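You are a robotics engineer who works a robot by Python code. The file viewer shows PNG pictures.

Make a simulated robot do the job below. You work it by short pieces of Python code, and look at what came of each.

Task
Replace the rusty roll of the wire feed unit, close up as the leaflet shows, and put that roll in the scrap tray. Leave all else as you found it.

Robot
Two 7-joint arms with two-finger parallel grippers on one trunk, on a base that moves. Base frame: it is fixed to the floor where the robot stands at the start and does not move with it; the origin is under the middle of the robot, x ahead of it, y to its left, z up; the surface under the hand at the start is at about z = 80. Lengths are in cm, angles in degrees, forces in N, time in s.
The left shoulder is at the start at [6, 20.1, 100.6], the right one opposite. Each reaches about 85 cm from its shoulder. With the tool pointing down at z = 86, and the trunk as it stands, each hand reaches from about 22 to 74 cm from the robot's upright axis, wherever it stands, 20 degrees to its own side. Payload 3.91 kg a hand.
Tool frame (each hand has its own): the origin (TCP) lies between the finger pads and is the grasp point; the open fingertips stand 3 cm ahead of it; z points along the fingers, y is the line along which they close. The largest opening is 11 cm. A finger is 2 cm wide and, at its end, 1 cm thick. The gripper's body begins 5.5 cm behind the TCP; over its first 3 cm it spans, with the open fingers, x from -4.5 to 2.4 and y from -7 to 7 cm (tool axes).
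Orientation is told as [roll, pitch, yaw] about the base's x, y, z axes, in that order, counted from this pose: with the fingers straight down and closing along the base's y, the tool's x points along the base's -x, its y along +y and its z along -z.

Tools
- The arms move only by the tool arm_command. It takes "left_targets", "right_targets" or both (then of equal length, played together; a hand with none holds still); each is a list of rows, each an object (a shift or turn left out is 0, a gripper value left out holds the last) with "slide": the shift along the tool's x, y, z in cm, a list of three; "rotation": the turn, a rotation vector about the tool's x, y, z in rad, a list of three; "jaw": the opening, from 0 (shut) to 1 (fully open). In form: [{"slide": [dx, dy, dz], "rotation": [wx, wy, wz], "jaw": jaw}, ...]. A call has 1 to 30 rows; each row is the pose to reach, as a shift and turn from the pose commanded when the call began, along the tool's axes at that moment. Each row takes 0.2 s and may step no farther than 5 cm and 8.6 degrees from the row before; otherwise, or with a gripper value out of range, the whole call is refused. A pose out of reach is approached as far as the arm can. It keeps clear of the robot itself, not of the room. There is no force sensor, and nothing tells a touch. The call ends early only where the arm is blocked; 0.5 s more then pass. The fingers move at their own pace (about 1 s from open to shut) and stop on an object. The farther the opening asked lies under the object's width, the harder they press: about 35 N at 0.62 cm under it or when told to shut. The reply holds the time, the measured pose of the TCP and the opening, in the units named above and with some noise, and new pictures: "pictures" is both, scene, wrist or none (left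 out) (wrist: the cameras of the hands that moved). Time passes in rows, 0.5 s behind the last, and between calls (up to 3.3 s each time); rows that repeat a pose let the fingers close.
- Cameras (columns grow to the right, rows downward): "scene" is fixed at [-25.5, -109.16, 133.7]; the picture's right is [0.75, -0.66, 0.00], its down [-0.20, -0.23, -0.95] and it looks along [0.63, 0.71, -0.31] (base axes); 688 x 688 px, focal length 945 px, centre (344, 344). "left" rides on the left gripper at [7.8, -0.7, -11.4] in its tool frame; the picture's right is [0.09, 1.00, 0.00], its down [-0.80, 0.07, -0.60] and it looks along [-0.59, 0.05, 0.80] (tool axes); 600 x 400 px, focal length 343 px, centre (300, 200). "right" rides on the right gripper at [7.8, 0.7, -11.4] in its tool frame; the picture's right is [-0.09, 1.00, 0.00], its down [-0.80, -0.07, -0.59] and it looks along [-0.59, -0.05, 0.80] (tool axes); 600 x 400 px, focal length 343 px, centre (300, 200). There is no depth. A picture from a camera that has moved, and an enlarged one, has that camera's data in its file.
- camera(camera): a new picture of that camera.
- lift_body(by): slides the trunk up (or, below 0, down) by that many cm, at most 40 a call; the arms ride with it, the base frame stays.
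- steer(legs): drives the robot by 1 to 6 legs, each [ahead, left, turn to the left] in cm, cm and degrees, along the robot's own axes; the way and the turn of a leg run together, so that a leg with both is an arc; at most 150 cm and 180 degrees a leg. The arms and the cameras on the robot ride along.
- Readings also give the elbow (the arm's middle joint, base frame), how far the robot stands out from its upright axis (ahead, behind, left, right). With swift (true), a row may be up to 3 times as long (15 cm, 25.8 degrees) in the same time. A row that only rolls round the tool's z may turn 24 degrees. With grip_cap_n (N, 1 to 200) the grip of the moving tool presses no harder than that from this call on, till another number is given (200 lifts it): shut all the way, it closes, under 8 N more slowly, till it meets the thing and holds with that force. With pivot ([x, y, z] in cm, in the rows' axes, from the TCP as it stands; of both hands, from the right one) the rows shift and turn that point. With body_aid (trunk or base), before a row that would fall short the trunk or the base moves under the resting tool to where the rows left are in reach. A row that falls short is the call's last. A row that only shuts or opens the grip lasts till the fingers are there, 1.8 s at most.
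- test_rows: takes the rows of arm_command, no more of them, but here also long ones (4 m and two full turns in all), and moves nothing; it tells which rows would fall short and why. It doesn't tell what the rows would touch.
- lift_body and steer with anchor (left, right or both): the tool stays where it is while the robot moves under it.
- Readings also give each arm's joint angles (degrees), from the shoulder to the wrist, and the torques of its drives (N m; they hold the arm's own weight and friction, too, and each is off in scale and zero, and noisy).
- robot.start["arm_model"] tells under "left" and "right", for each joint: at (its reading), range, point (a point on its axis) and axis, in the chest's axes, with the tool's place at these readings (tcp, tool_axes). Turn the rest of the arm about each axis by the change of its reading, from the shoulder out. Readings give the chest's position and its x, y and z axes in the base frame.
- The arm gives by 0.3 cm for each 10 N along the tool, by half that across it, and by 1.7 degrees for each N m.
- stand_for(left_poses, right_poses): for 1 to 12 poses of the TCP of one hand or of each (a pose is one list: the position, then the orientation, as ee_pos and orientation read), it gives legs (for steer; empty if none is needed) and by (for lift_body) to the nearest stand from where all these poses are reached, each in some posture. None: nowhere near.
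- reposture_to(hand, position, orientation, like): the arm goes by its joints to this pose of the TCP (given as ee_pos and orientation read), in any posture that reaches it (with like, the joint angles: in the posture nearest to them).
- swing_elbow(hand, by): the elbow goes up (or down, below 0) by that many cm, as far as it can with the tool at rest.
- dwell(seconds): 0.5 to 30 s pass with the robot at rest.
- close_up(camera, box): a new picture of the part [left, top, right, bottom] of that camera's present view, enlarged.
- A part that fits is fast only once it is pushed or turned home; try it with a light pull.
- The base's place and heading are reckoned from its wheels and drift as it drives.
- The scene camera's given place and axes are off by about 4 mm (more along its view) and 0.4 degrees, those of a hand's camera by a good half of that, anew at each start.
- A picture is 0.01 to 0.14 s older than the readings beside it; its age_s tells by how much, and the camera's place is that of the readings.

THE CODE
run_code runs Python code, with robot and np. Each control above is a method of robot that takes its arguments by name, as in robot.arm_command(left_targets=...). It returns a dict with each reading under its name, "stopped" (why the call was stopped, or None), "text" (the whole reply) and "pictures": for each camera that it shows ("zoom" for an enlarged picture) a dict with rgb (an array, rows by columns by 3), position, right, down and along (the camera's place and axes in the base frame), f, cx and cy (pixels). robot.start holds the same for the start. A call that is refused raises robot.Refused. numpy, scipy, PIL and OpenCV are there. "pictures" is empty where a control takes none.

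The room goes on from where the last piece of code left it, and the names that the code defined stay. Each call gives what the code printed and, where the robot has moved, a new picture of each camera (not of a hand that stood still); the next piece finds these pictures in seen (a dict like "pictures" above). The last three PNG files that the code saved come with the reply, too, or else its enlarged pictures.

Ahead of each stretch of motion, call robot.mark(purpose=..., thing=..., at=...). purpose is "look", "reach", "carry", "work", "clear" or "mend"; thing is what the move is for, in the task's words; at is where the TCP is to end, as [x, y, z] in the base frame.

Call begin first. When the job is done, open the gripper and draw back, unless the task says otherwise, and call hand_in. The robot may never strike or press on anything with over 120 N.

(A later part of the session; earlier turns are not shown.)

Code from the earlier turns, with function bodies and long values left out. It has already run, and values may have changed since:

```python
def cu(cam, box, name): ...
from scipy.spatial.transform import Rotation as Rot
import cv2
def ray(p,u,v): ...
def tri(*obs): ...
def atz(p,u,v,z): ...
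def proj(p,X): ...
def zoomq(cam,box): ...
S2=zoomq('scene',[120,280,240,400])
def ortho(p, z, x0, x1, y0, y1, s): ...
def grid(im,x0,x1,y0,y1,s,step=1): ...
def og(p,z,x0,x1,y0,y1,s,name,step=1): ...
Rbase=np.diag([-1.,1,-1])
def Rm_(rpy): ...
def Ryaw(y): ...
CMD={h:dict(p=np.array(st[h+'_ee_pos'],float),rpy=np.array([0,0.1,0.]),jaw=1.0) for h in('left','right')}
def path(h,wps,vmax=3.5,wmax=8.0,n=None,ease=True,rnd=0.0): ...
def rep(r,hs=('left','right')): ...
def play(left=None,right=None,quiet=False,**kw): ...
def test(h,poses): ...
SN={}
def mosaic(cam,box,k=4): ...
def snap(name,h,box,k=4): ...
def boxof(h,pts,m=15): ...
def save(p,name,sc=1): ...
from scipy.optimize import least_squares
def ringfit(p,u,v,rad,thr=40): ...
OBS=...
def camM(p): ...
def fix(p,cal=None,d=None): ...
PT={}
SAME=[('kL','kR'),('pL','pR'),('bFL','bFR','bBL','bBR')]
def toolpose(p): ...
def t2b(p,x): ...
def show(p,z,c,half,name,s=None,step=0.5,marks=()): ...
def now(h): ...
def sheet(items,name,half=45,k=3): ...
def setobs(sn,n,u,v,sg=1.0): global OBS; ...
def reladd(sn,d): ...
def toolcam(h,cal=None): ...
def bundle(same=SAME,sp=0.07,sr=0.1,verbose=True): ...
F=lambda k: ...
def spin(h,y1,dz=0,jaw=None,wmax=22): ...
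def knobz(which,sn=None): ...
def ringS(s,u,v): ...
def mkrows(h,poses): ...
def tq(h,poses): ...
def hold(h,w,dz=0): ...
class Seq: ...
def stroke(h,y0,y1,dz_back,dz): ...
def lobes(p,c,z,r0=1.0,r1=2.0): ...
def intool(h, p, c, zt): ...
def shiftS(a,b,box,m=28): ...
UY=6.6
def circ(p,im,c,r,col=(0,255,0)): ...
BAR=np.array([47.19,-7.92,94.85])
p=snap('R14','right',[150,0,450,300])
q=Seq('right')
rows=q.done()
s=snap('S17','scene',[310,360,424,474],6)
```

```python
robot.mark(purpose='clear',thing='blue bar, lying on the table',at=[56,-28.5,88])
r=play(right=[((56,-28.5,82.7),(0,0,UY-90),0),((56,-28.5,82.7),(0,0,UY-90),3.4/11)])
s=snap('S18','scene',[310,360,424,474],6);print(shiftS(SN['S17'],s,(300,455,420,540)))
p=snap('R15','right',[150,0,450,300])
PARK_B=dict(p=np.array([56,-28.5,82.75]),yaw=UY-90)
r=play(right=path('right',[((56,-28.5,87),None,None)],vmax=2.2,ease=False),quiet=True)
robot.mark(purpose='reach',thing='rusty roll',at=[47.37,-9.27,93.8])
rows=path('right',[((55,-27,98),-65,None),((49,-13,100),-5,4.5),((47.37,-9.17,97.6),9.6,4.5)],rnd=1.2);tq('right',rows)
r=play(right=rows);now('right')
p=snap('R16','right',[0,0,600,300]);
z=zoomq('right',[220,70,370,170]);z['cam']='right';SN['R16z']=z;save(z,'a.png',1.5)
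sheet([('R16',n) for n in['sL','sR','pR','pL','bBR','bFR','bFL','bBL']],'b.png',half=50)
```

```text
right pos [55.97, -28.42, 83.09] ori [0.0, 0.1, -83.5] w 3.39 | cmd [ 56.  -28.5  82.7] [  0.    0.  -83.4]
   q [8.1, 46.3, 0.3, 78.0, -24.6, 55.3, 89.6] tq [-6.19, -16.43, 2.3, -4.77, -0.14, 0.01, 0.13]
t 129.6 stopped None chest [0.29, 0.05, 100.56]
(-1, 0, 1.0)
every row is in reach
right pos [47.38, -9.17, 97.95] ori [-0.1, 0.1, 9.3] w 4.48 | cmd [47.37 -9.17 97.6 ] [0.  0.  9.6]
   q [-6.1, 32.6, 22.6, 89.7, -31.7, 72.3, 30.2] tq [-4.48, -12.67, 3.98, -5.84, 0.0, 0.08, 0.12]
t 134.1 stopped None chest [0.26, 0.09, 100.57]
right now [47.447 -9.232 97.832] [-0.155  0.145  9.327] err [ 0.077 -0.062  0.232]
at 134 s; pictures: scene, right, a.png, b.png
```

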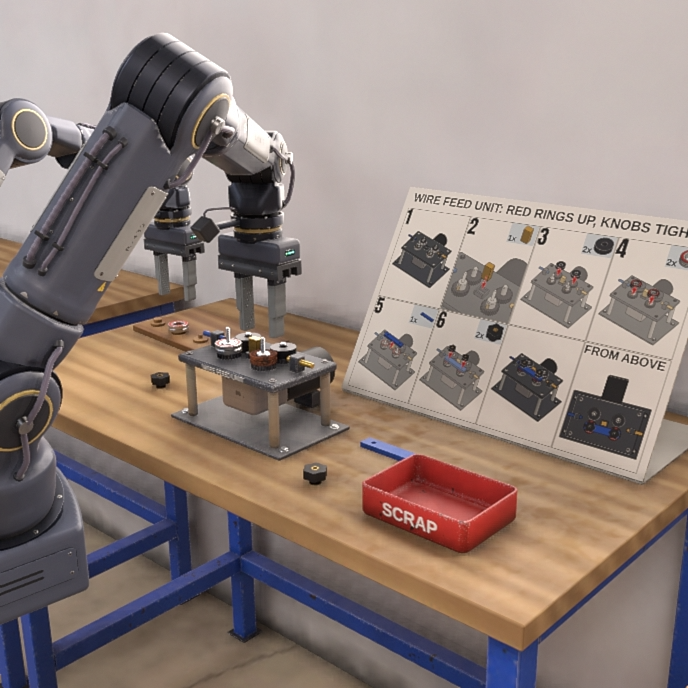

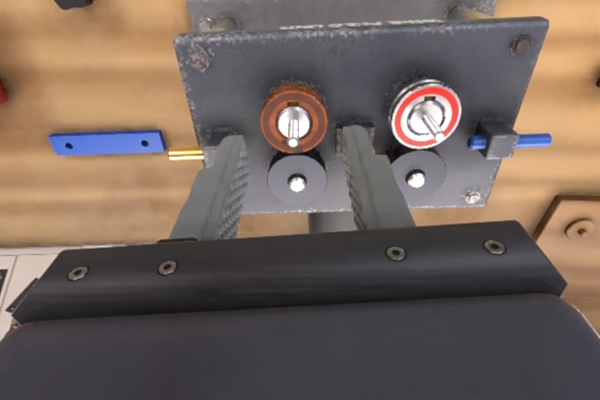

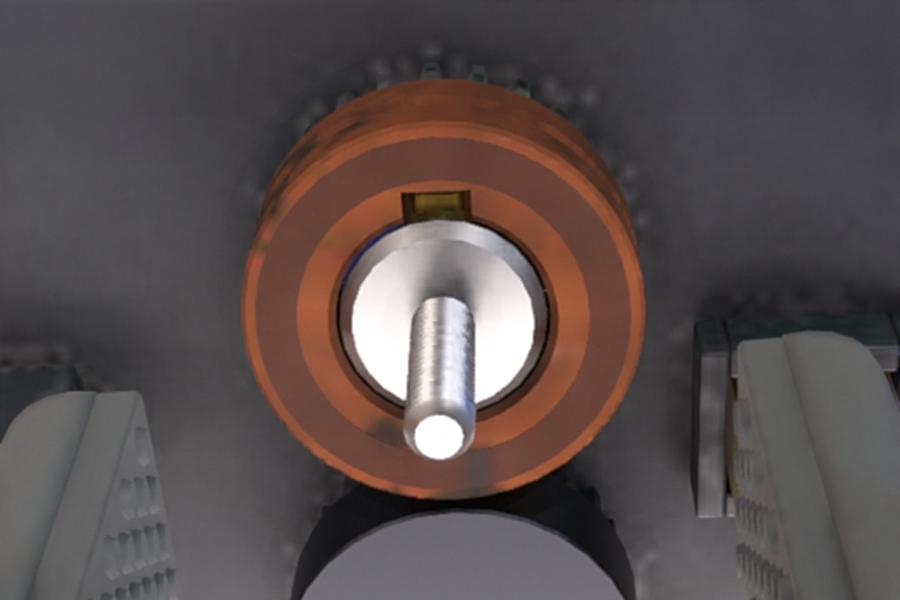

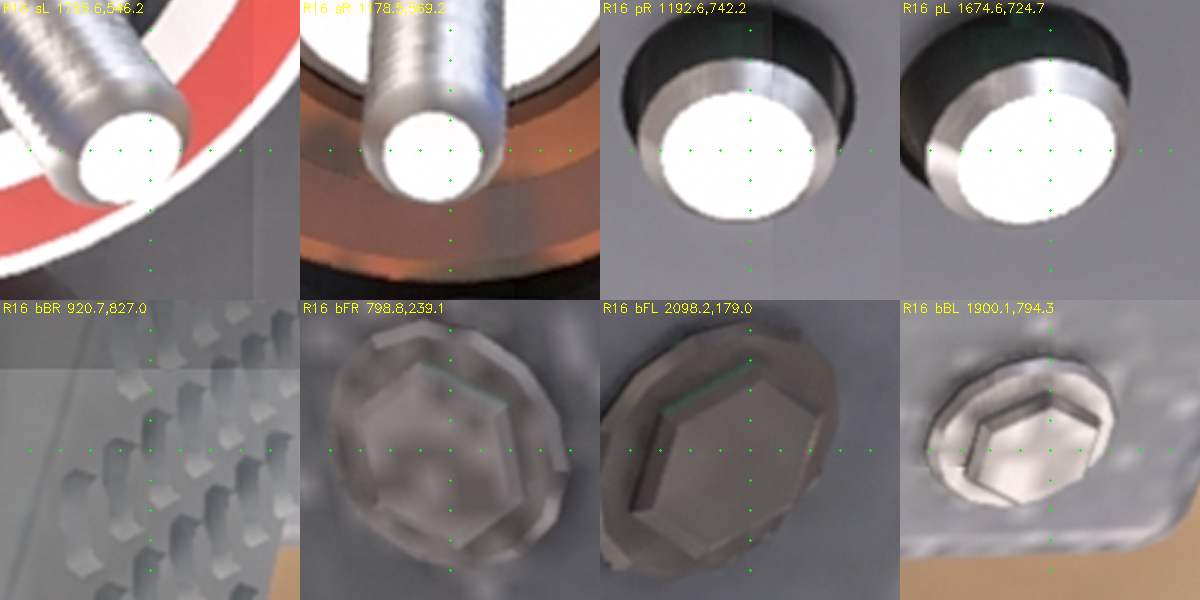

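```python
reladd('R16',{'sL':(-7,2.5),'sR':(-5.8,2.2),'pR':(-3.8,2),'pL':(-4.5,2.5),'bFR':(-3.5,3,1.5),'bFL':(-6.5,5,1.5),'bBL':(-4.5,3,1.5)})
bundle(SAME)
z=SN['R16z'];z['d']=SN['R16']['d']
def show2(p,z,c,half,s=None,step=0.5,circles=(),lines=()):
    s=s or 400/half;x0,x1,y0,y1=c[0]-half,c[0]+half,c[1]-half,c[1]+half
    im=grid(ortho(p,z,x0,x1,y0,y1,s),x0,x1,y0,y1,s,step);m=int(half*s)
    for r_ in circles: cv2.circle(im,(m,m),int(round(r_*s)),(255,0,255),1)
    for a in lines: cv2.line(im,(m,m),(int(m-m*np.sin(np.radians(a))),int(m-m*np.cos(np.radians(a)))),(0,255,255),1)
    return im
save(show2(F('R16z'),91.85,PT['sR'],2.0,circles=(1.82,),lines=(186.6,)),'a.png')
S5=SN['L5z'];print(tri((fix(S5),320,240),(fix(dict(S2,cam='scene')),335,249)),tri((fix(S5),320,240),(F('S0'),113,133)))
```

```text
cost 30.864135631052697 63 finger [0.002 0.075 0.002]
left [ 0.085 -0.009  0.19  -0.1   -0.256 -0.055] +- [0.039 0.082 0.126 0.129 0.122 0.104]
right [ 0.229  0.083 -0.295 -0.074  0.013  0.134] +- [0.033 0.079 0.124 0.096 0.098 0.098]
scene [ 0.139  0.205  0.001 -0.086 -0.086  0.246] +- [0.271 0.287 0.413 0.131 0.12  0.149]
bBL [52.854  3.701 90.1  ] +- [0.043 0.049 0.143]
bBR [ 54.836 -13.475  90.106] +- [0.042 0.046 0.143]
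bFL [42.855  2.529 90.102] +- [0.035 0.043 0.142]
bFR [ 44.862 -14.639  90.095] +- [0.033 0.042 0.141]
kL [46.555 -2.1   94.698] +- [0.029 0.037 0.138]
kR [47.371 -9.28  94.709] +- [0.029 0.035 0.138]
pL [50.329 -1.658 92.301] +- [0.031 0.038 0.141]
pR [51.171 -8.848 92.304] +- [0.031 0.036 0.141]
sL [46.539 -2.106 94.091] +- [0.032 0.039 0.14 ]
sR [47.38  -9.289 94.092] +- [0.03  0.036 0.139]
  d L0 [-0.003  0.013  0.027 -0.014 -0.034 -0.004] tcp [ 45.133  18.053 110.513] -cmd [0.123 0.143 0.013] read [ 45.01  17.91 110.5 ]
  d L1 [-0.057 -0.083  0.009 -0.025  0.047 -0.034] tcp [ 46.096   1.531 104.641] -cmd [0.096 0.031 0.141] read [ 46.11   1.43 104.58]
  d L2 [-0.06  -0.113  0.017 -0.008 -0.003  0.006] tcp [46.339 -2.196 99.039] -cmd [-0.111  0.004  0.039] read [46.39 -2.17 99.02]
  d R0 [-0.051 -0.067  0.024  0.064 -0.019 -0.006] tcp [ 41.592 -16.058 115.74 ] -cmd [ 0.052 -0.078  0.14 ] read [ 41.54 -15.98 115.6 ]
  d R1 [ 0.043  0.137 -0.063 -0.031 -0.     0.02 ] tcp [ 45.343 -11.583 105.72 ] -cmd [-0.157 -0.083  0.22 ] read [ 45.47 -11.56 105.73]
  d R12 [ 0.068  0.021 -0.066  0.027 -0.019  0.016] tcp [47.335 -8.015 98.101] -cmd [ 0.079 -0.102  0.201] read [47.35 -7.92 98.2 ]
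  d R16 [-0.039  0.045  0.007 -0.009  0.024  0.026] tcp [47.408 -9.186 97.839] -cmd [ 0.038 -0.016  0.239] read [47.38 -9.17 97.95]
  d R2 [ 0.031  0.032 -0.036 -0.02   0.03   0.004] tcp [47.298 -9.676 99.85 ] -cmd [-0.002 -0.126  0.35 ] read [47.26 -9.72 99.9 ]
  d R3 [ 0.038 -0.045  0.069 -0.005  0.035 -0.034] tcp [47.267 -9.417 96.637] -cmd [-0.033 -0.147  0.337] read [47.28 -9.38 96.69]
  d R5 [ 0.025  0.07   0.015 -0.037 -0.017 -0.06 ] tcp [47.399 -9.274 96.459] -cmd [ 0.019 -0.124  0.279] read [47.37 -9.24 96.57]
(array([61.583, 36.649, 82.828]), [0.13, 0.13]) (array([61.558, 36.648, 82.873]), [0.12, 0.12])
at 134 s; pictures: a.png
```

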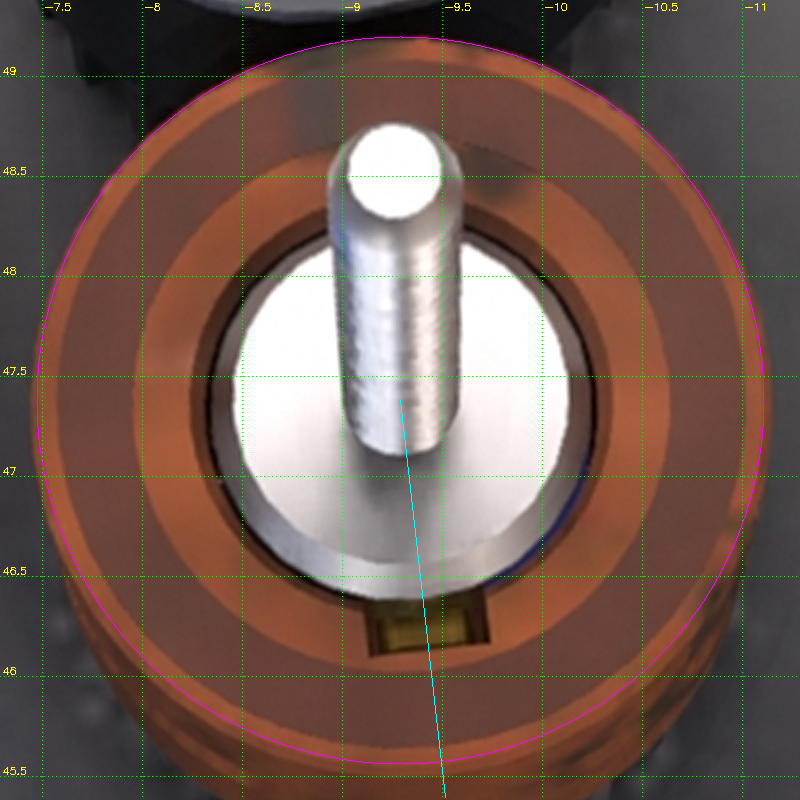

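```python
RO=np.array([47.38,-9.23,93.5])
q=Seq('right');q.add(path('right',[(RO,9.8,4.4)],vmax=1.2));q.add(hold('right',0));r=play(right=q.done());now('right')
p=snap('R17','right',[150,0,450,300]);save(p,'a.png',0.7)
s=snap('S19','scene',[200,280,314,394],6);save(s,'b.png')
```

```text
right pos [47.4, -9.29, 93.87] ori [0.0, -0.1, 9.8] w 3.58 | cmd [47.38 -9.23 93.5 ] [0.  0.  9.8]
   q [-4.0, 35.6, 22.5, 93.3, -34.4, 66.3, 31.6] tq [-4.89, -12.85, 3.22, -5.65, -0.31, 0.03, 0.05]
t 136.4 stopped None chest [0.26, 0.1, 100.54]
right now [47.539 -9.401 93.735] [0.022 0.032 9.782] err [ 0.159 -0.171  0.235]
at 136 s; pictures: scene, right, a.png, b.png
```

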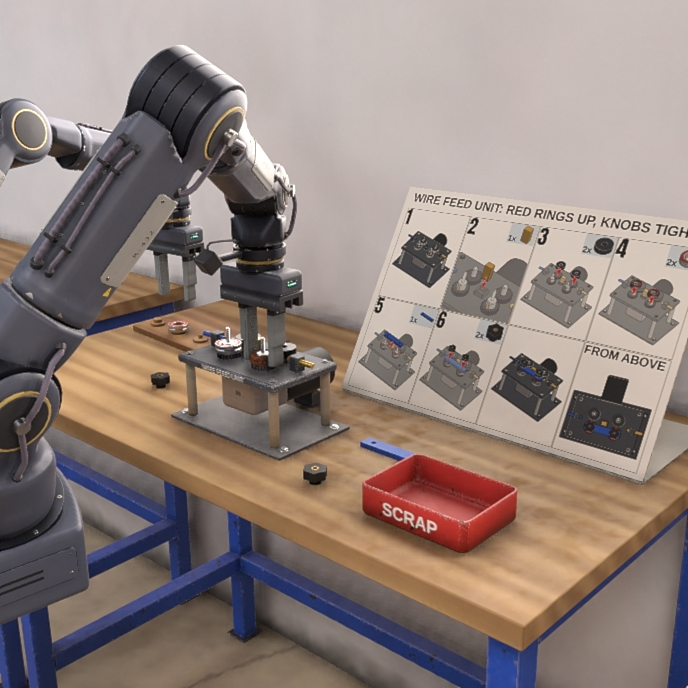

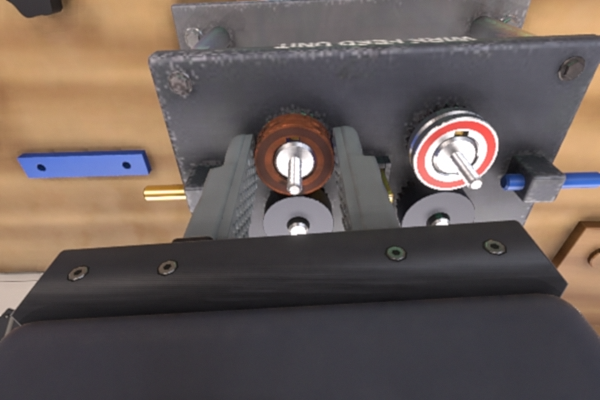

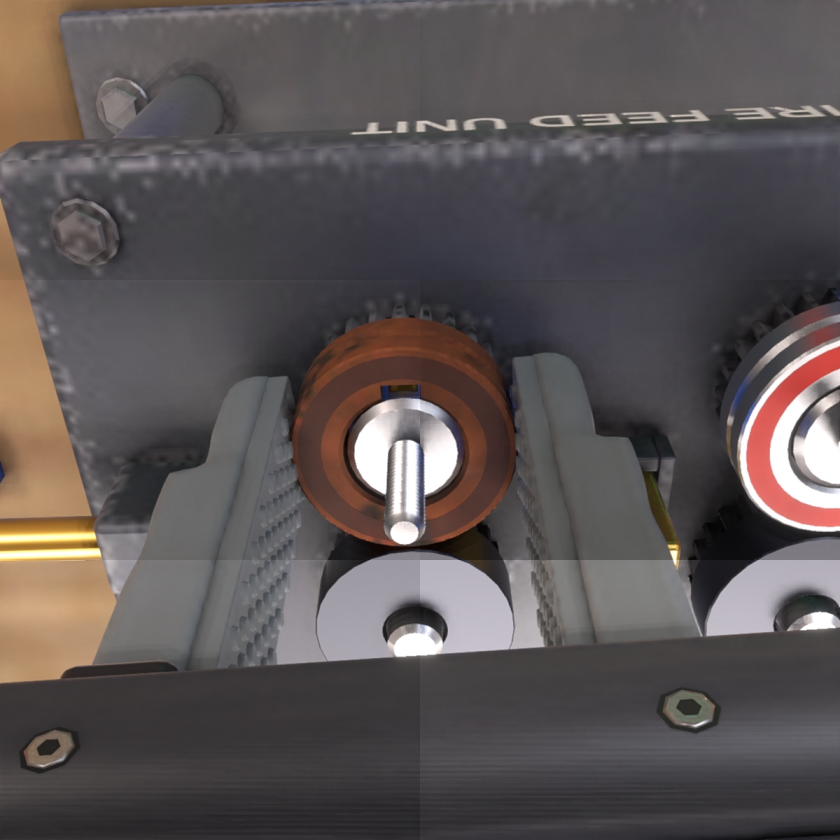

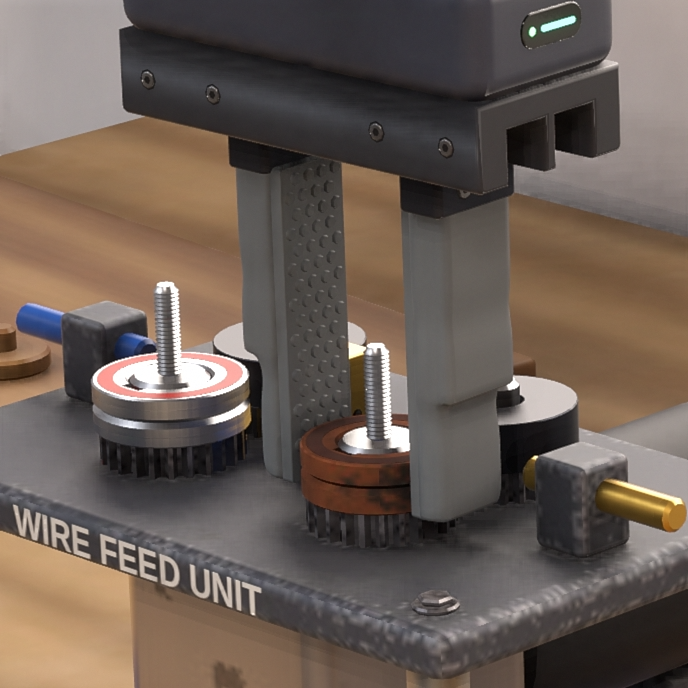

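```python
robot.mark(purpose='carry',thing='rusty roll to the scrap tray',at=[48.2,-42,83.7])
r=play(right=[(RO+[0,0,z],(0,0,9.8),0) for z in(0.2,0.6,1.1,1.7,2.5,3.4,4.2,4.6)]);now('right')
p=snap('R18','right',[150,0,450,300]);save(p,'a.png',0.7)
s=snap('S20','scene',[200,280,314,394],6);save(s,'b.png')
```

```text
right pos [47.3, -9.15, 98.51] ori [0.0, -0.1, 9.8] w 3.58 | cmd [47.38 -9.23 98.1 ] [0.  0.  9.8]
   q [-5.5, 32.3, 23.7, 89.3, -31.7, 73.1, 29.8] tq [-5.29, -13.12, 3.62, -5.99, -0.06, 0.11, 0.11]
t 138.4 stopped None chest [0.26, 0.09, 100.54]
right now [47.326 -9.26  98.294] [0.048 0.043 9.758] err [-0.054 -0.03   0.194]
at 138 s; pictures: scene, right, a.png, b.png
```

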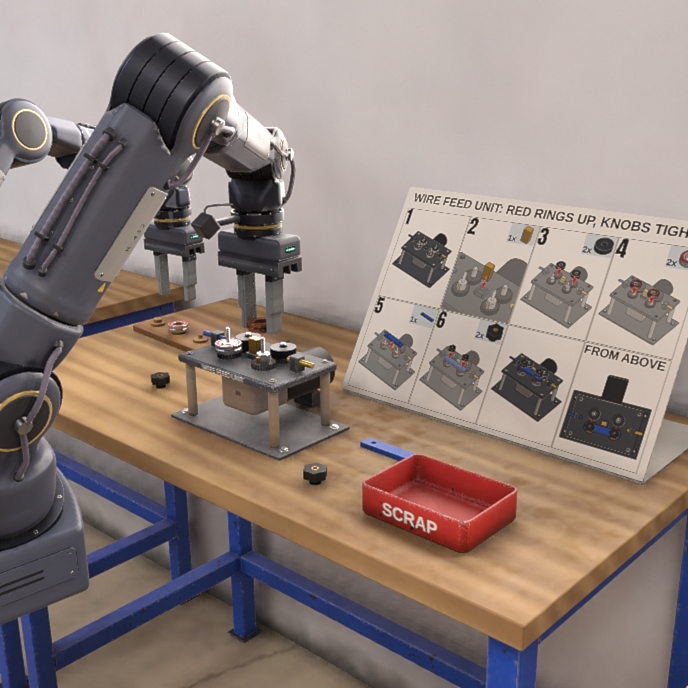

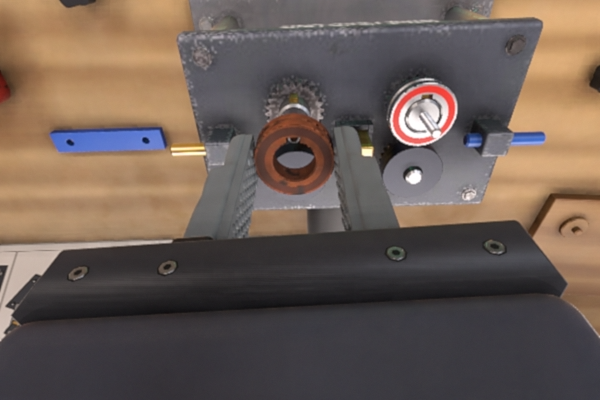

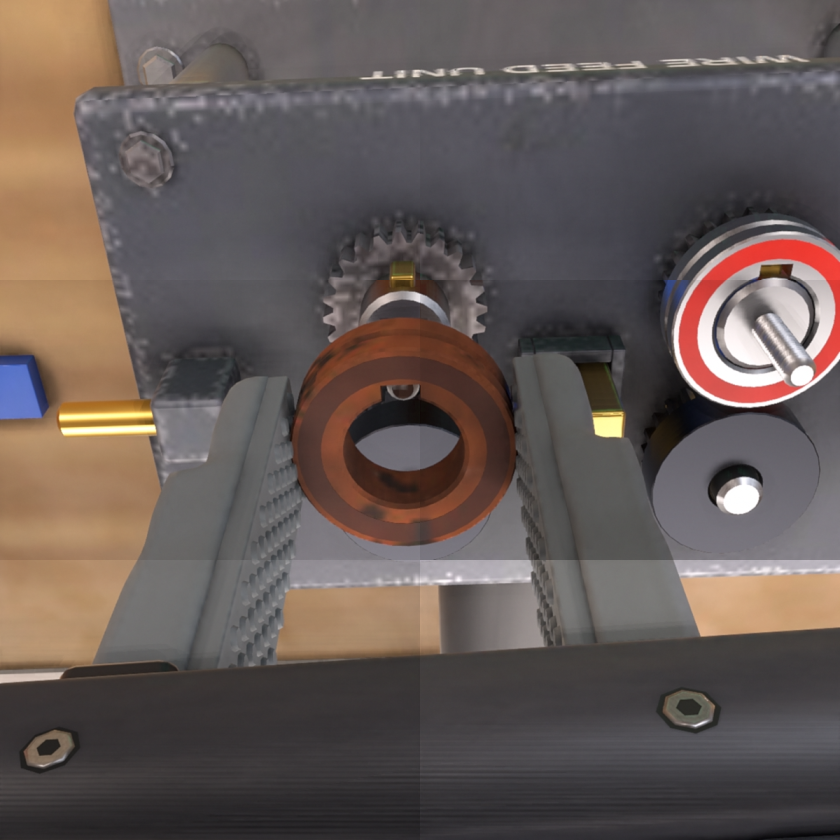

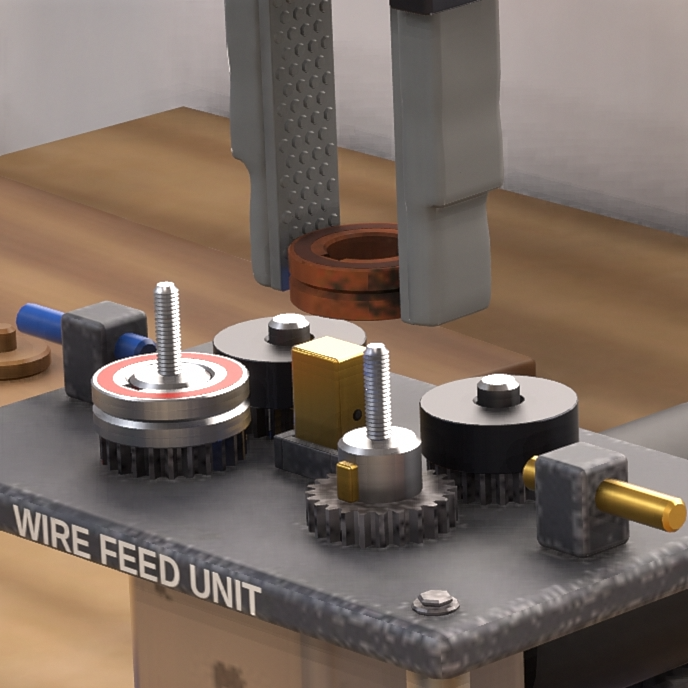

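```python
q=Seq('right')
q.add(path('right',[((47.4,-14,99.2),8,None),((48,-39.5,94),-5,None),((48.1,-41.6,89),-8,None),((48.1,-41.6,84.1),-8,None)],vmax=3.5,rnd=1.0))
q.add([((48.1,-41.6,z),(0,0,-8),0) for z in(83.5,83.2,83.05)])
rows=q.done();tq('right',rows)
r=play(right=rows);now('right')
```

```text
every row is in reach
right pos [48.1, -41.85, 83.32] ori [0.0, 0.0, -8.1] w 3.58 | cmd [ 48.1  -41.6   83.05] [ 0.  0. -8.]
   q [32.0, 36.2, 11.0, 86.7, -31.4, 53.4, 2.5] tq [-4.87, -12.19, 3.04, -3.41, 0.14, -0.2, 0.13]
t 142.5 stopped None chest [0.2, 0.03, 100.55]
right now [ 48.138 -41.823  83.325] [ 0.002  0.039 -8.045] err [ 0.038 -0.223  0.275]
at 142 s; pictures: scene, right
```

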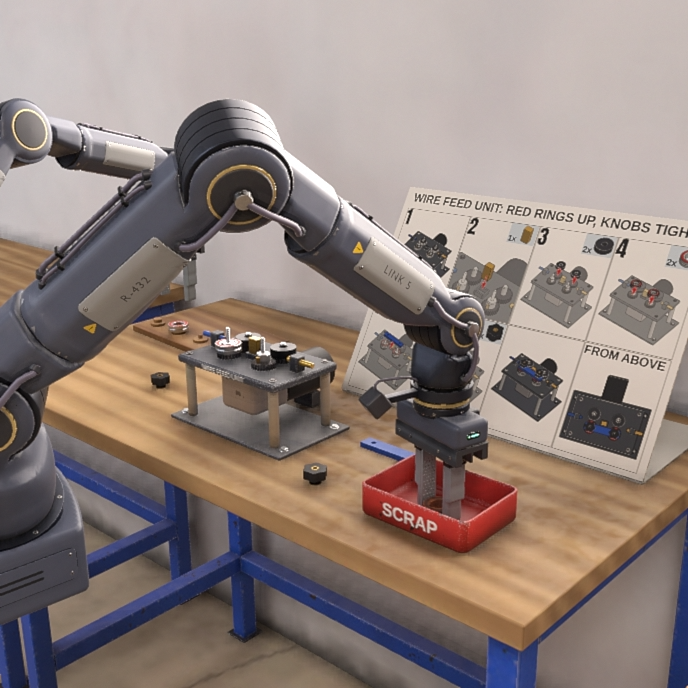

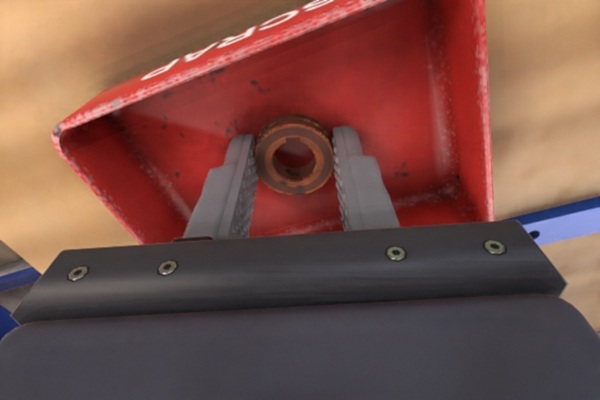

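```python
robot.mark(purpose='clear',thing='rusty roll, lying in the scrap tray',at=[53,-36,92])
q=Seq('right');q.add([((48.1,-41.6,82.95),(0,0,-8),0)]);q.add(hold('right',4.8))
q.add(path('right',[((48.1,-41.6,89),-12,None),((53,-36,92),-45,3.6)],rnd=0.8));r=play(right=q.done())
def redfit(p,z,c0,half=2.2,s=200):
    """fit the two edges of the red ring in the plane z; returns centre, radii"""
    im=ortho(p,z,c0[0]-half,c0[0]+half,c0[1]-half,c0[1]+half,s).astype(float)
    red=(im[...,0]-np.maximum(im[...,1],im[...,2]))/(im[...,0]+20)
    from scipy.ndimage import map_coordinates,gaussian_filter
    red=gaussian_filter(red,1.5);m=half*s;out=[]
    for (ra,rb,sg) in((1.1,1.52,1),(1.52,1.95,-1)):
        pts=[]
        for a in np.radians(np.arange(0,360,4)):
            rr=np.arange(ra,rb,0.004);v=map_coordinates(red,[m-rr*s*np.cos(a),m-rr*s*np.sin(a)],order=1)
            g=np.gradient(v)*sg;i=g.argmax()
            if v.max()>0.4 and g[i]>0.02: pts.append((rr[i]*np.cos(a),rr[i]*np.sin(a)))
        pts=np.array(pts)
        f=least_squares(lambda x:np.hypot(*(pts-x[:2]).T)-x[2],[0,0,1.5],loss='soft_l1',f_scale=0.005)
        out.append((np.array(c0[:2])+f.x[:2],round(f.x[2],4),len(pts),round(float(np.median(np.abs(f.fun))),4)))
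    return out
print('fitted roll',redfit(F('R16'),91.85,PT['sL']))
for z in(82.7,82.85,83.0): print(z,redfit(fix(SN['L5']),z,atz(fix(SN['L5z']),320,240,z)))
c=redfit(fix(SN['L5']),82.85,(61.57,36.6))[0][0]
save(show2(fix(SN['L5z']),82.85,c,2.0,circles=(1.82,),lines=(230,)),'a.png')
```

```text
right pos [53.0, -35.88, 92.22] ori [0.0, 0.0, -45.2] w 3.58 | cmd [ 53. -36.  92.] [  0.   0. -45.]
   q [16.1, 33.8, 5.3, 77.0, -24.7, 66.8, 42.7] tq [-5.11, -15.2, 2.92, -5.32, -0.04, -0.01, 0.02]
t 146.0 stopped None chest [0.27, 0.03, 100.53]
fitted roll [(array([46.526, -2.114]), np.float64(1.3468), 83, 0.0018), (array([46.522, -2.113]), np.float64(1.718), 87, 0.0013)]
82.7 [(array([61.568, 36.722]), np.float64(1.3585), 90, 0.0024), (array([61.552, 36.719]), np.float64(1.7303), 90, 0.0028)]
82.85 [(array([61.51 , 36.706]), np.float64(1.3477), 90, 0.0019), (array([61.496, 36.704]), np.float64(1.7166), 90, 0.0029)]
83.0 [(array([61.454, 36.691]), np.float64(1.3372), 90, 0.0023), (array([61.439, 36.688]), np.float64(1.7035), 90, 0.0027)]
at 146 s; pictures: scene, right, a.png
```

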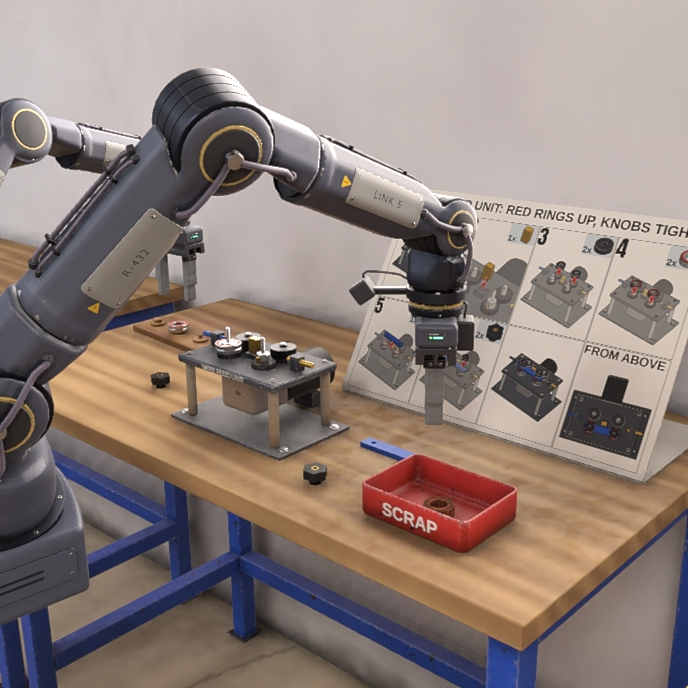

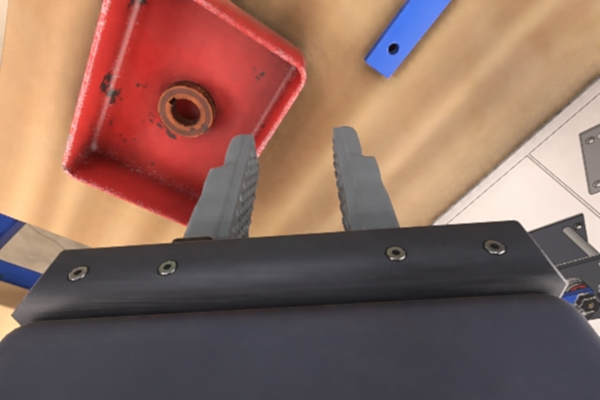

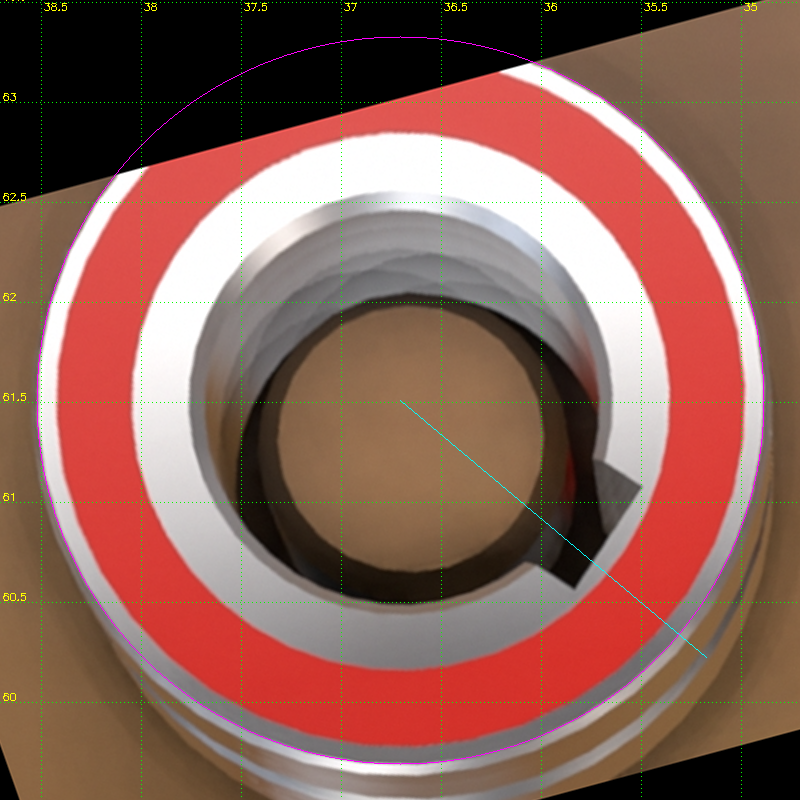

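```python
t5,o5=toolpose(SN['L5']);print(t5,o5,SN['L5']['tcp'])
tgt=CMD['left']['p']+(np.array([61.5,36.705,84.85])-t5);print(tgt)
tgt[2]=84.72
robot.mark(purpose='reach',thing='spare roll',at=[61.5,36.7,84.85])
rows=path('left',[(tgt+[0,0,2.0],59.6,4.8),(tgt,59.6,4.6)],vmax=1.2);tq('left',rows)
r=play(left=rows);now('left')
p=snap('L6','left',[225,100,375,200]);save(p,'a.png')
def toolpic(p):
    # the picture as seen in a frame fixed to the tool: z up, x along tool -x (as the base at yaw 0)
    tc=toolcam(p['cam']);q=dict(p)
    for k in('position','right','down','along'): q[k]=Rbase@np.array(tc[k])
    return q
for z in(-1.8,-2.0,-2.2): print(z,redfit(toolpic(p),z,(0,0)))
```

```text
[61.649 36.609 91.016] [-0.155  0.086  9.985] [61.57 36.48 91.08]
[61.351 36.596 84.834]
every row is in reach
left pos [61.27, 36.63, 84.86] ori [0.0, -0.3, 59.6] w 4.65 | cmd [61.351 36.596 84.72 ] [ 0.   0.  59.6]
   q [5.5, 54.3, -19.0, 55.5, -4.3, 65.7, 45.0] tq [-7.4, -17.21, 0.62, -5.85, 0.08, -0.05, -0.16]
t 148.6 stopped None chest [0.27, 0.03, 100.53]
left now [61.181 36.776 84.843] [-0.031 -0.175 59.562] err [-0.17   0.18   0.123]
-1.8 [(array([-0.033, -0.189]), np.float64(1.3256), 80, 0.0022), (array([-0.044, -0.185]), np.float64(1.6974), 76, 0.0021)]
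-2.0 [(array([ 0.084, -0.182]), np.float64(1.3453), 73, 0.0019), (array([ 0.072, -0.179]), np.float64(1.7231), 90, 0.0025)]
-2.2 [(array([ 0.203, -0.176]), np.float64(1.3671), 64, 0.0023), (array([ 0.189, -0.173]), np.float64(1.7492), 59, 0.0023)]
at 149 s; pictures: scene, left, a.png
```

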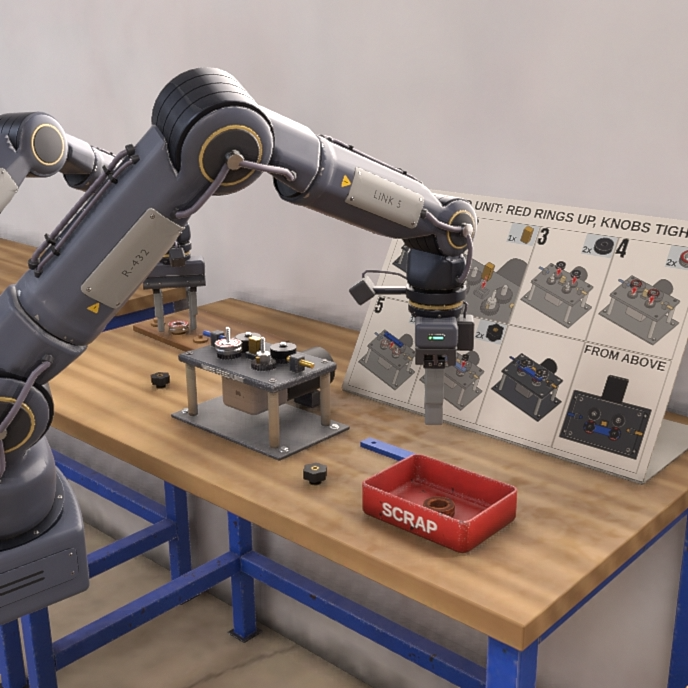

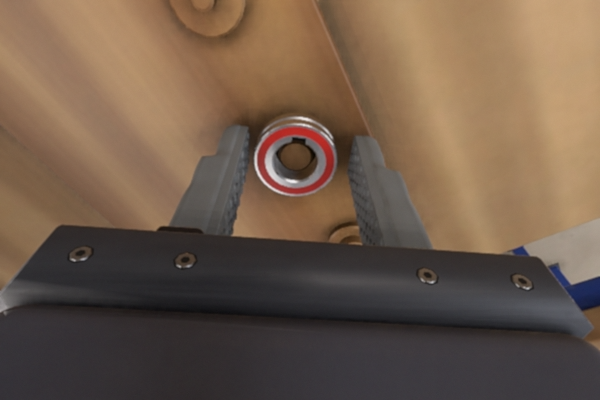

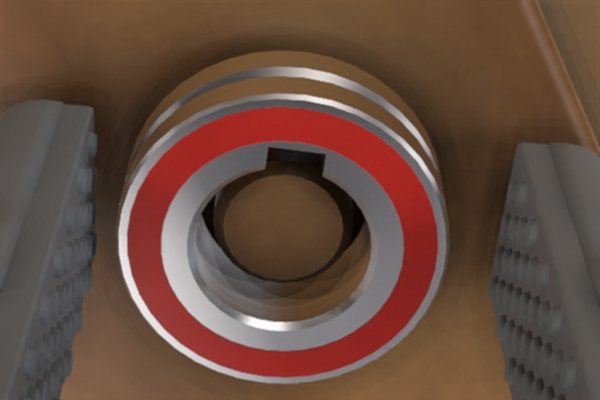

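```python
def Rz(a): return Rot.from_euler('z',a,degrees=True).as_matrix()
g=CMD['left']['p']+Rz(59.6)@np.array([0.06,-0.18,-0.03])
r=play(left=[(g,(0,0,59.6),4.3/11),(g,(0,0,59.6),0)])
robot.mark(purpose='carry',thing='spare roll to the bare hub',at=[47.38,-9.29,93.8])
r=play(left=[(g+[0,0,z],(0,0,59.6),0) for z in(0.3,0.9,1.8,3.0)])
p=snap('L7','left',[225,100,375,200]);
for z in(-1.9,-2.0): print(z,redfit(toolpic(p),z,(0,0)))
c=redfit(toolpic(p),-1.96,(0,0))[0][0]
save(show2(toolpic(p),-1.96,c,2.0,circles=(1.82,),lines=(177,)),'a.png')
s=snap('S21','scene',[120,270,234,384],6);save(s,'b.png')
```

```text
left pos [61.56, 36.62, 84.86] ori [0.1, -0.4, 59.6] w 3.57 | cmd [61.537 36.557 84.69 ] [ 0.   0.  59.6]
   q [5.5, 54.7, -19.1, 54.7, -4.3, 66.1, 45.1] tq [-6.9, -15.86, 0.56, -5.02, 0.11, 0.12, -0.13]
t 149.6 stopped None chest [0.27, 0.03, 100.54]
left pos [61.43, 36.61, 88.0] ori [0.1, -0.3, 59.6] w 3.57 | cmd [61.537 36.557 87.69 ] [ 0.   0.  59.6]
   q [4.4, 52.4, -19.3, 53.5, -4.5, 69.8, 45.2] tq [-7.24, -16.63, 0.53, -6.36, 0.13, 0.08, -0.16]
t 150.8 stopped None chest [0.27, 0.03, 100.53]
-1.9 [(array([-0.048, -0.013]), np.float64(1.332), 90, 0.0035), (array([-0.06 , -0.009]), np.float64(1.7056), 90, 0.0018)]
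-2.0 [(array([ 0.011, -0.009]), np.float64(1.3424), 90, 0.0038), (array([-0.002, -0.004]), np.float64(1.7185), 90, 0.0018)]
at 151 s; pictures: scene, left, a.png, b.png
```

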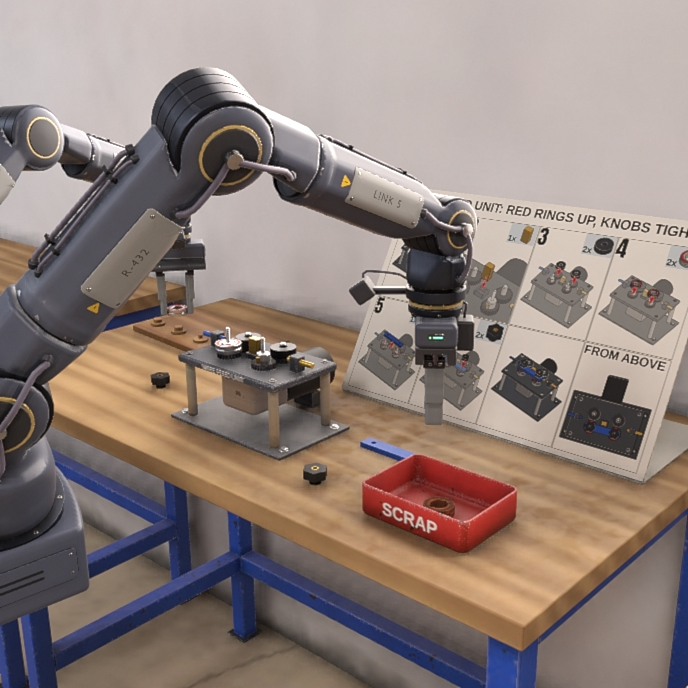

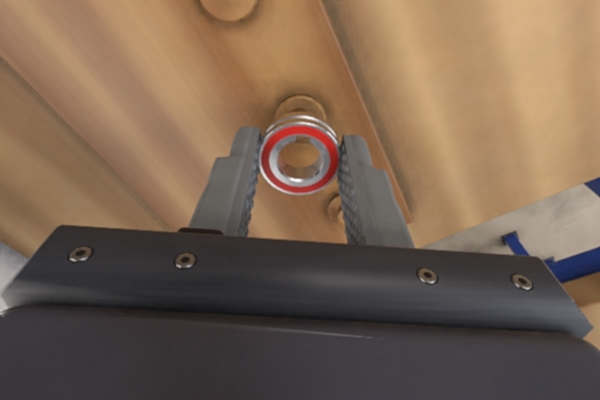

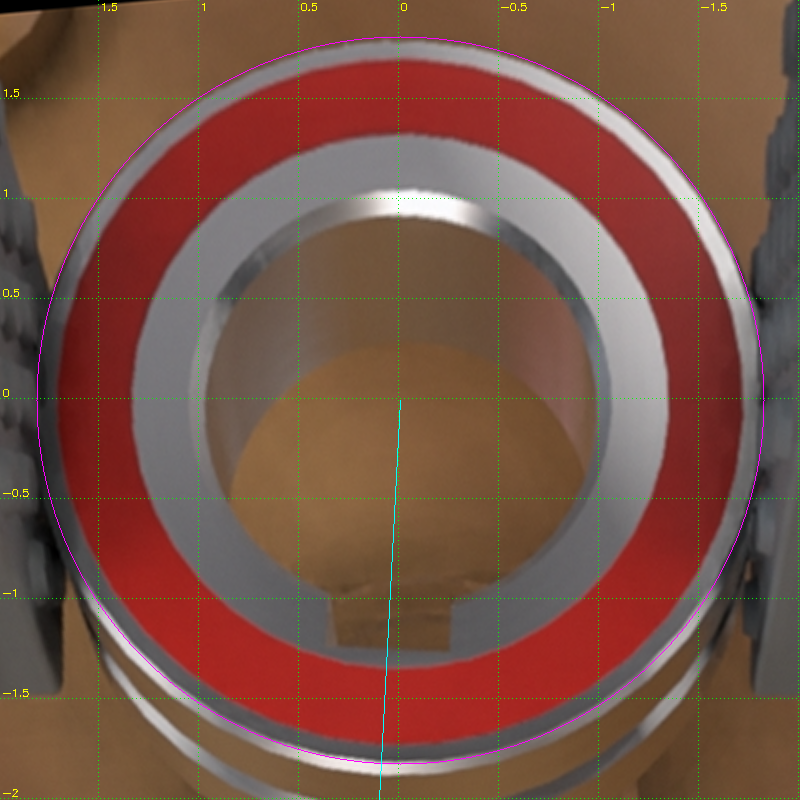

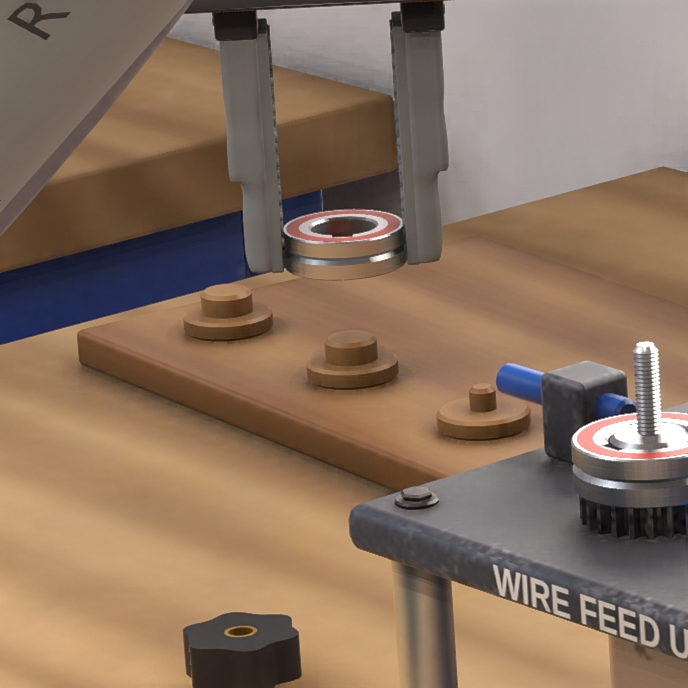

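```python
H=np.array([47.38,-9.29,0]);OFFL=np.array([-0.02,-0.02,0.12])
rows=path('left',[((59,28,98.5),50,None),((48.5,-5,100),14,None),(H+[0,0,98.0]-OFFL,9.2,None)],rnd=1.0);tq('left',rows)
r=play(left=rows);now('left')
p=snap('L8','left',[0,0,600,300]);save(p,'c.png',0.5)
sheet([('L8',n) for n in['sL','sR','pL','bFR','bFL','bBL','bBR']],'a.png',half=50)
s=snap('S22','scene',[200,280,314,394],6);save(s,'b.png')
```

```text
every row is in reach
left pos [47.42, -9.45, 98.11] ori [0.2, 0.0, 9.4] w 3.57 | cmd [47.4  -9.27 97.88] [0.  0.  9.2]
   q [-42.0, 50.1, -4.7, 68.3, -12.4, 74.7, 52.6] tq [-5.41, -15.05, 1.43, -5.89, 0.11, -0.07, -0.16]
t 155.6 stopped None chest [0.23, -0.17, 100.5]
left now [47.62  -9.315 98.07 ] [0.02  0.152 9.413] err [ 0.22  -0.045  0.19 ]
at 156 s; pictures: scene, left, c.png, a.png, b.png
```

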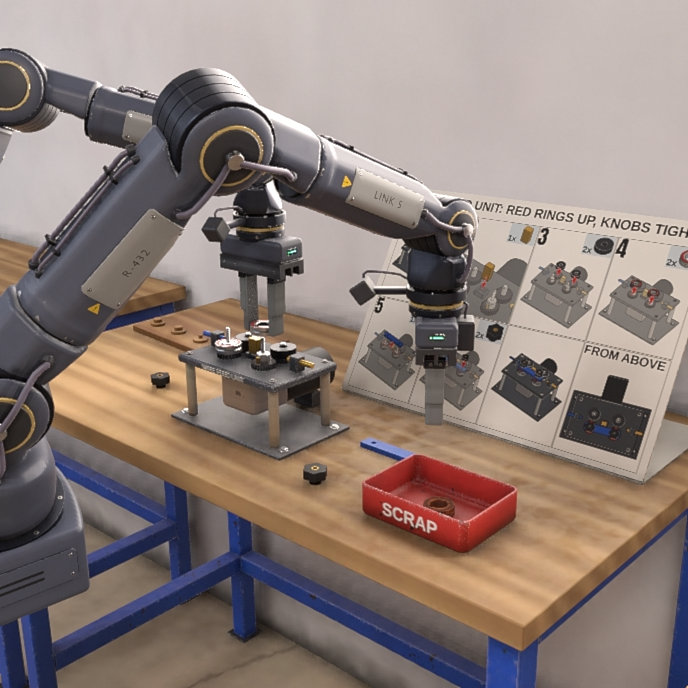

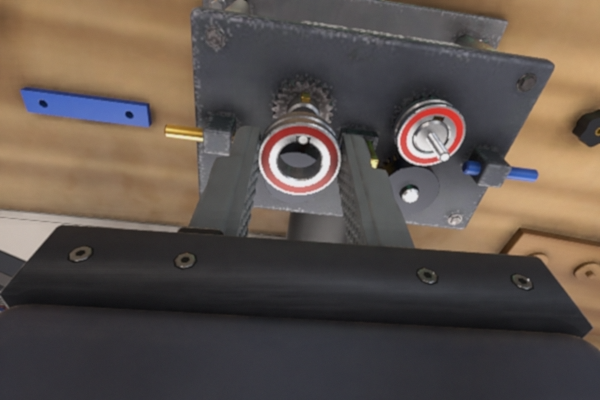

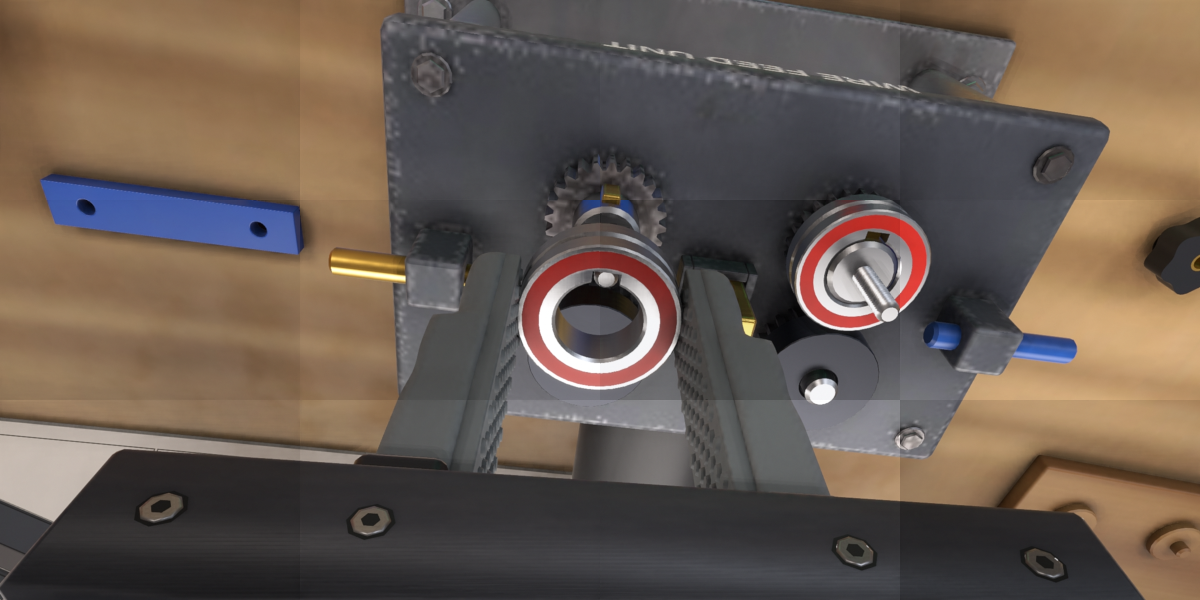

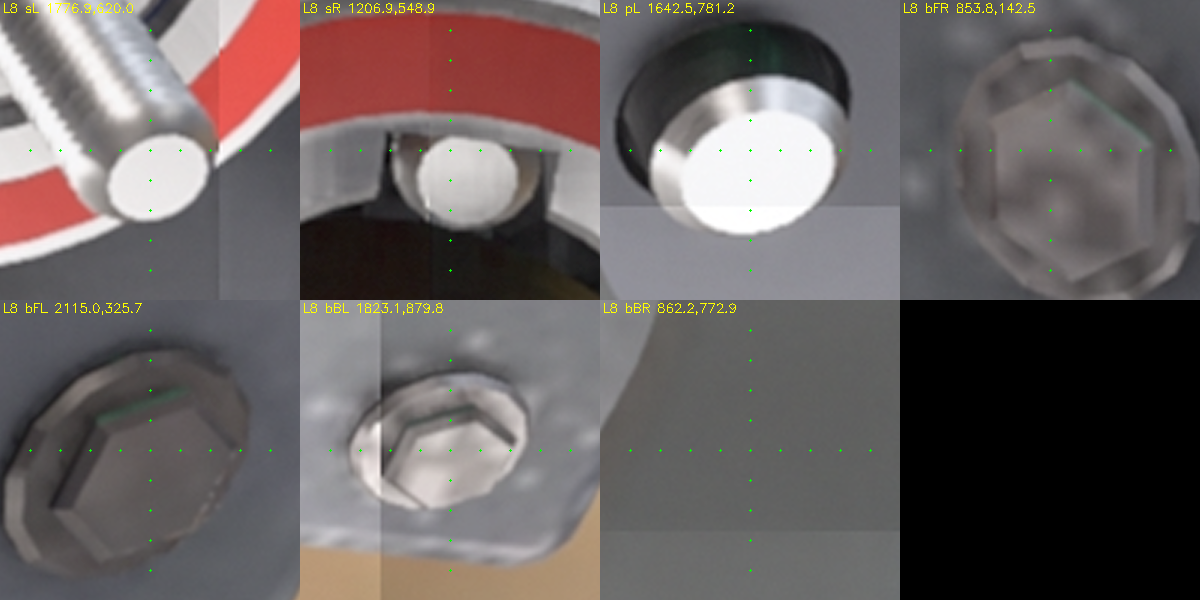

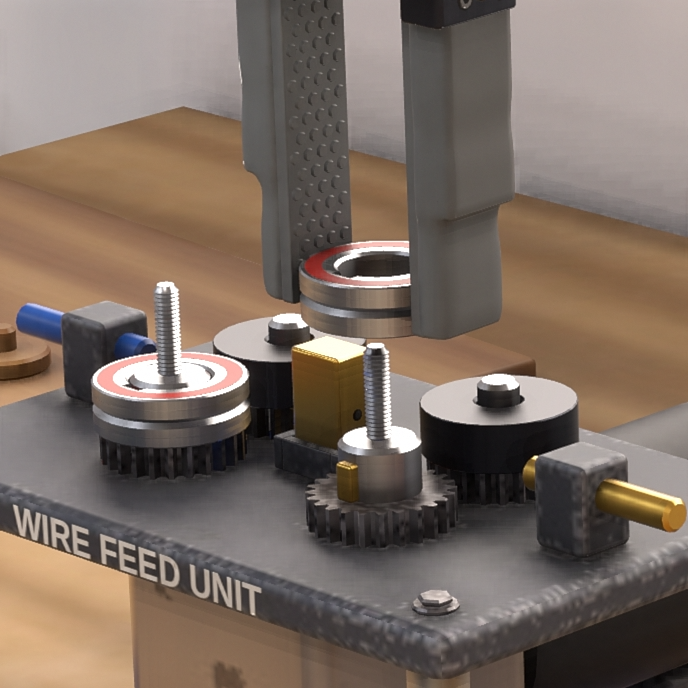

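```python
reladd('L8',{'sL':(2.7,9.2),'sR':(6,10),'pL':(3,7.3),'bFR':(5.5,11.5,1.5),'bFL':(-.5,10,1.5),'bBL':(1,5,1.5)})
def pnp(sn,sp=0.1,sr=0.1):
    p=SN[sn];t,rpy=toolpose(p);lever=np.array(p['position'])-t;ob=[o for o in OBS if o[0]==sn]
    dd=lambda d:np.r_[d[:3]+np.cross(np.radians(d[3:]),lever),d[3:]]
    def res(d):
        q=fix(p,None,dd(d));return np.r_[np.concatenate([(proj(q,PT[n])-(u,v))/sg for _,n,u,v,sg in ob]),d/np.array([sp]*3+[sr]*3)]
    s=least_squares(res,np.zeros(6));d=s.x;p['d']=dd(d);p['true']=t+d[:3];p['trpy']=rpy+d[3:]
    print(sn,'true',p['true'],p['trpy'],'-cmd',p['true']-p['cmd']['p'],'res',np.abs(s.fun[:-6]).max().round(2));return p['true'],p['trpy']
t,o=pnp('L8')
print('roll centre',t+Rm_(o)@np.array([0,0,2.6]))
p=snap('L8z','left',[225,60,375,160]);p['d']=SN['L8']['d']
save(show2(F('L8z'),91.5,H,2.0,circles=(0.95,),lines=(186.6,)),'a.png')
```

```text
L8 true [47.51  -9.417 98.066] [0.075 0.184 9.418] -cmd [ 0.11  -0.147  0.186] res 0.59
roll centre [47.501 -9.415 95.466]
at 156 s; pictures: a.png
```

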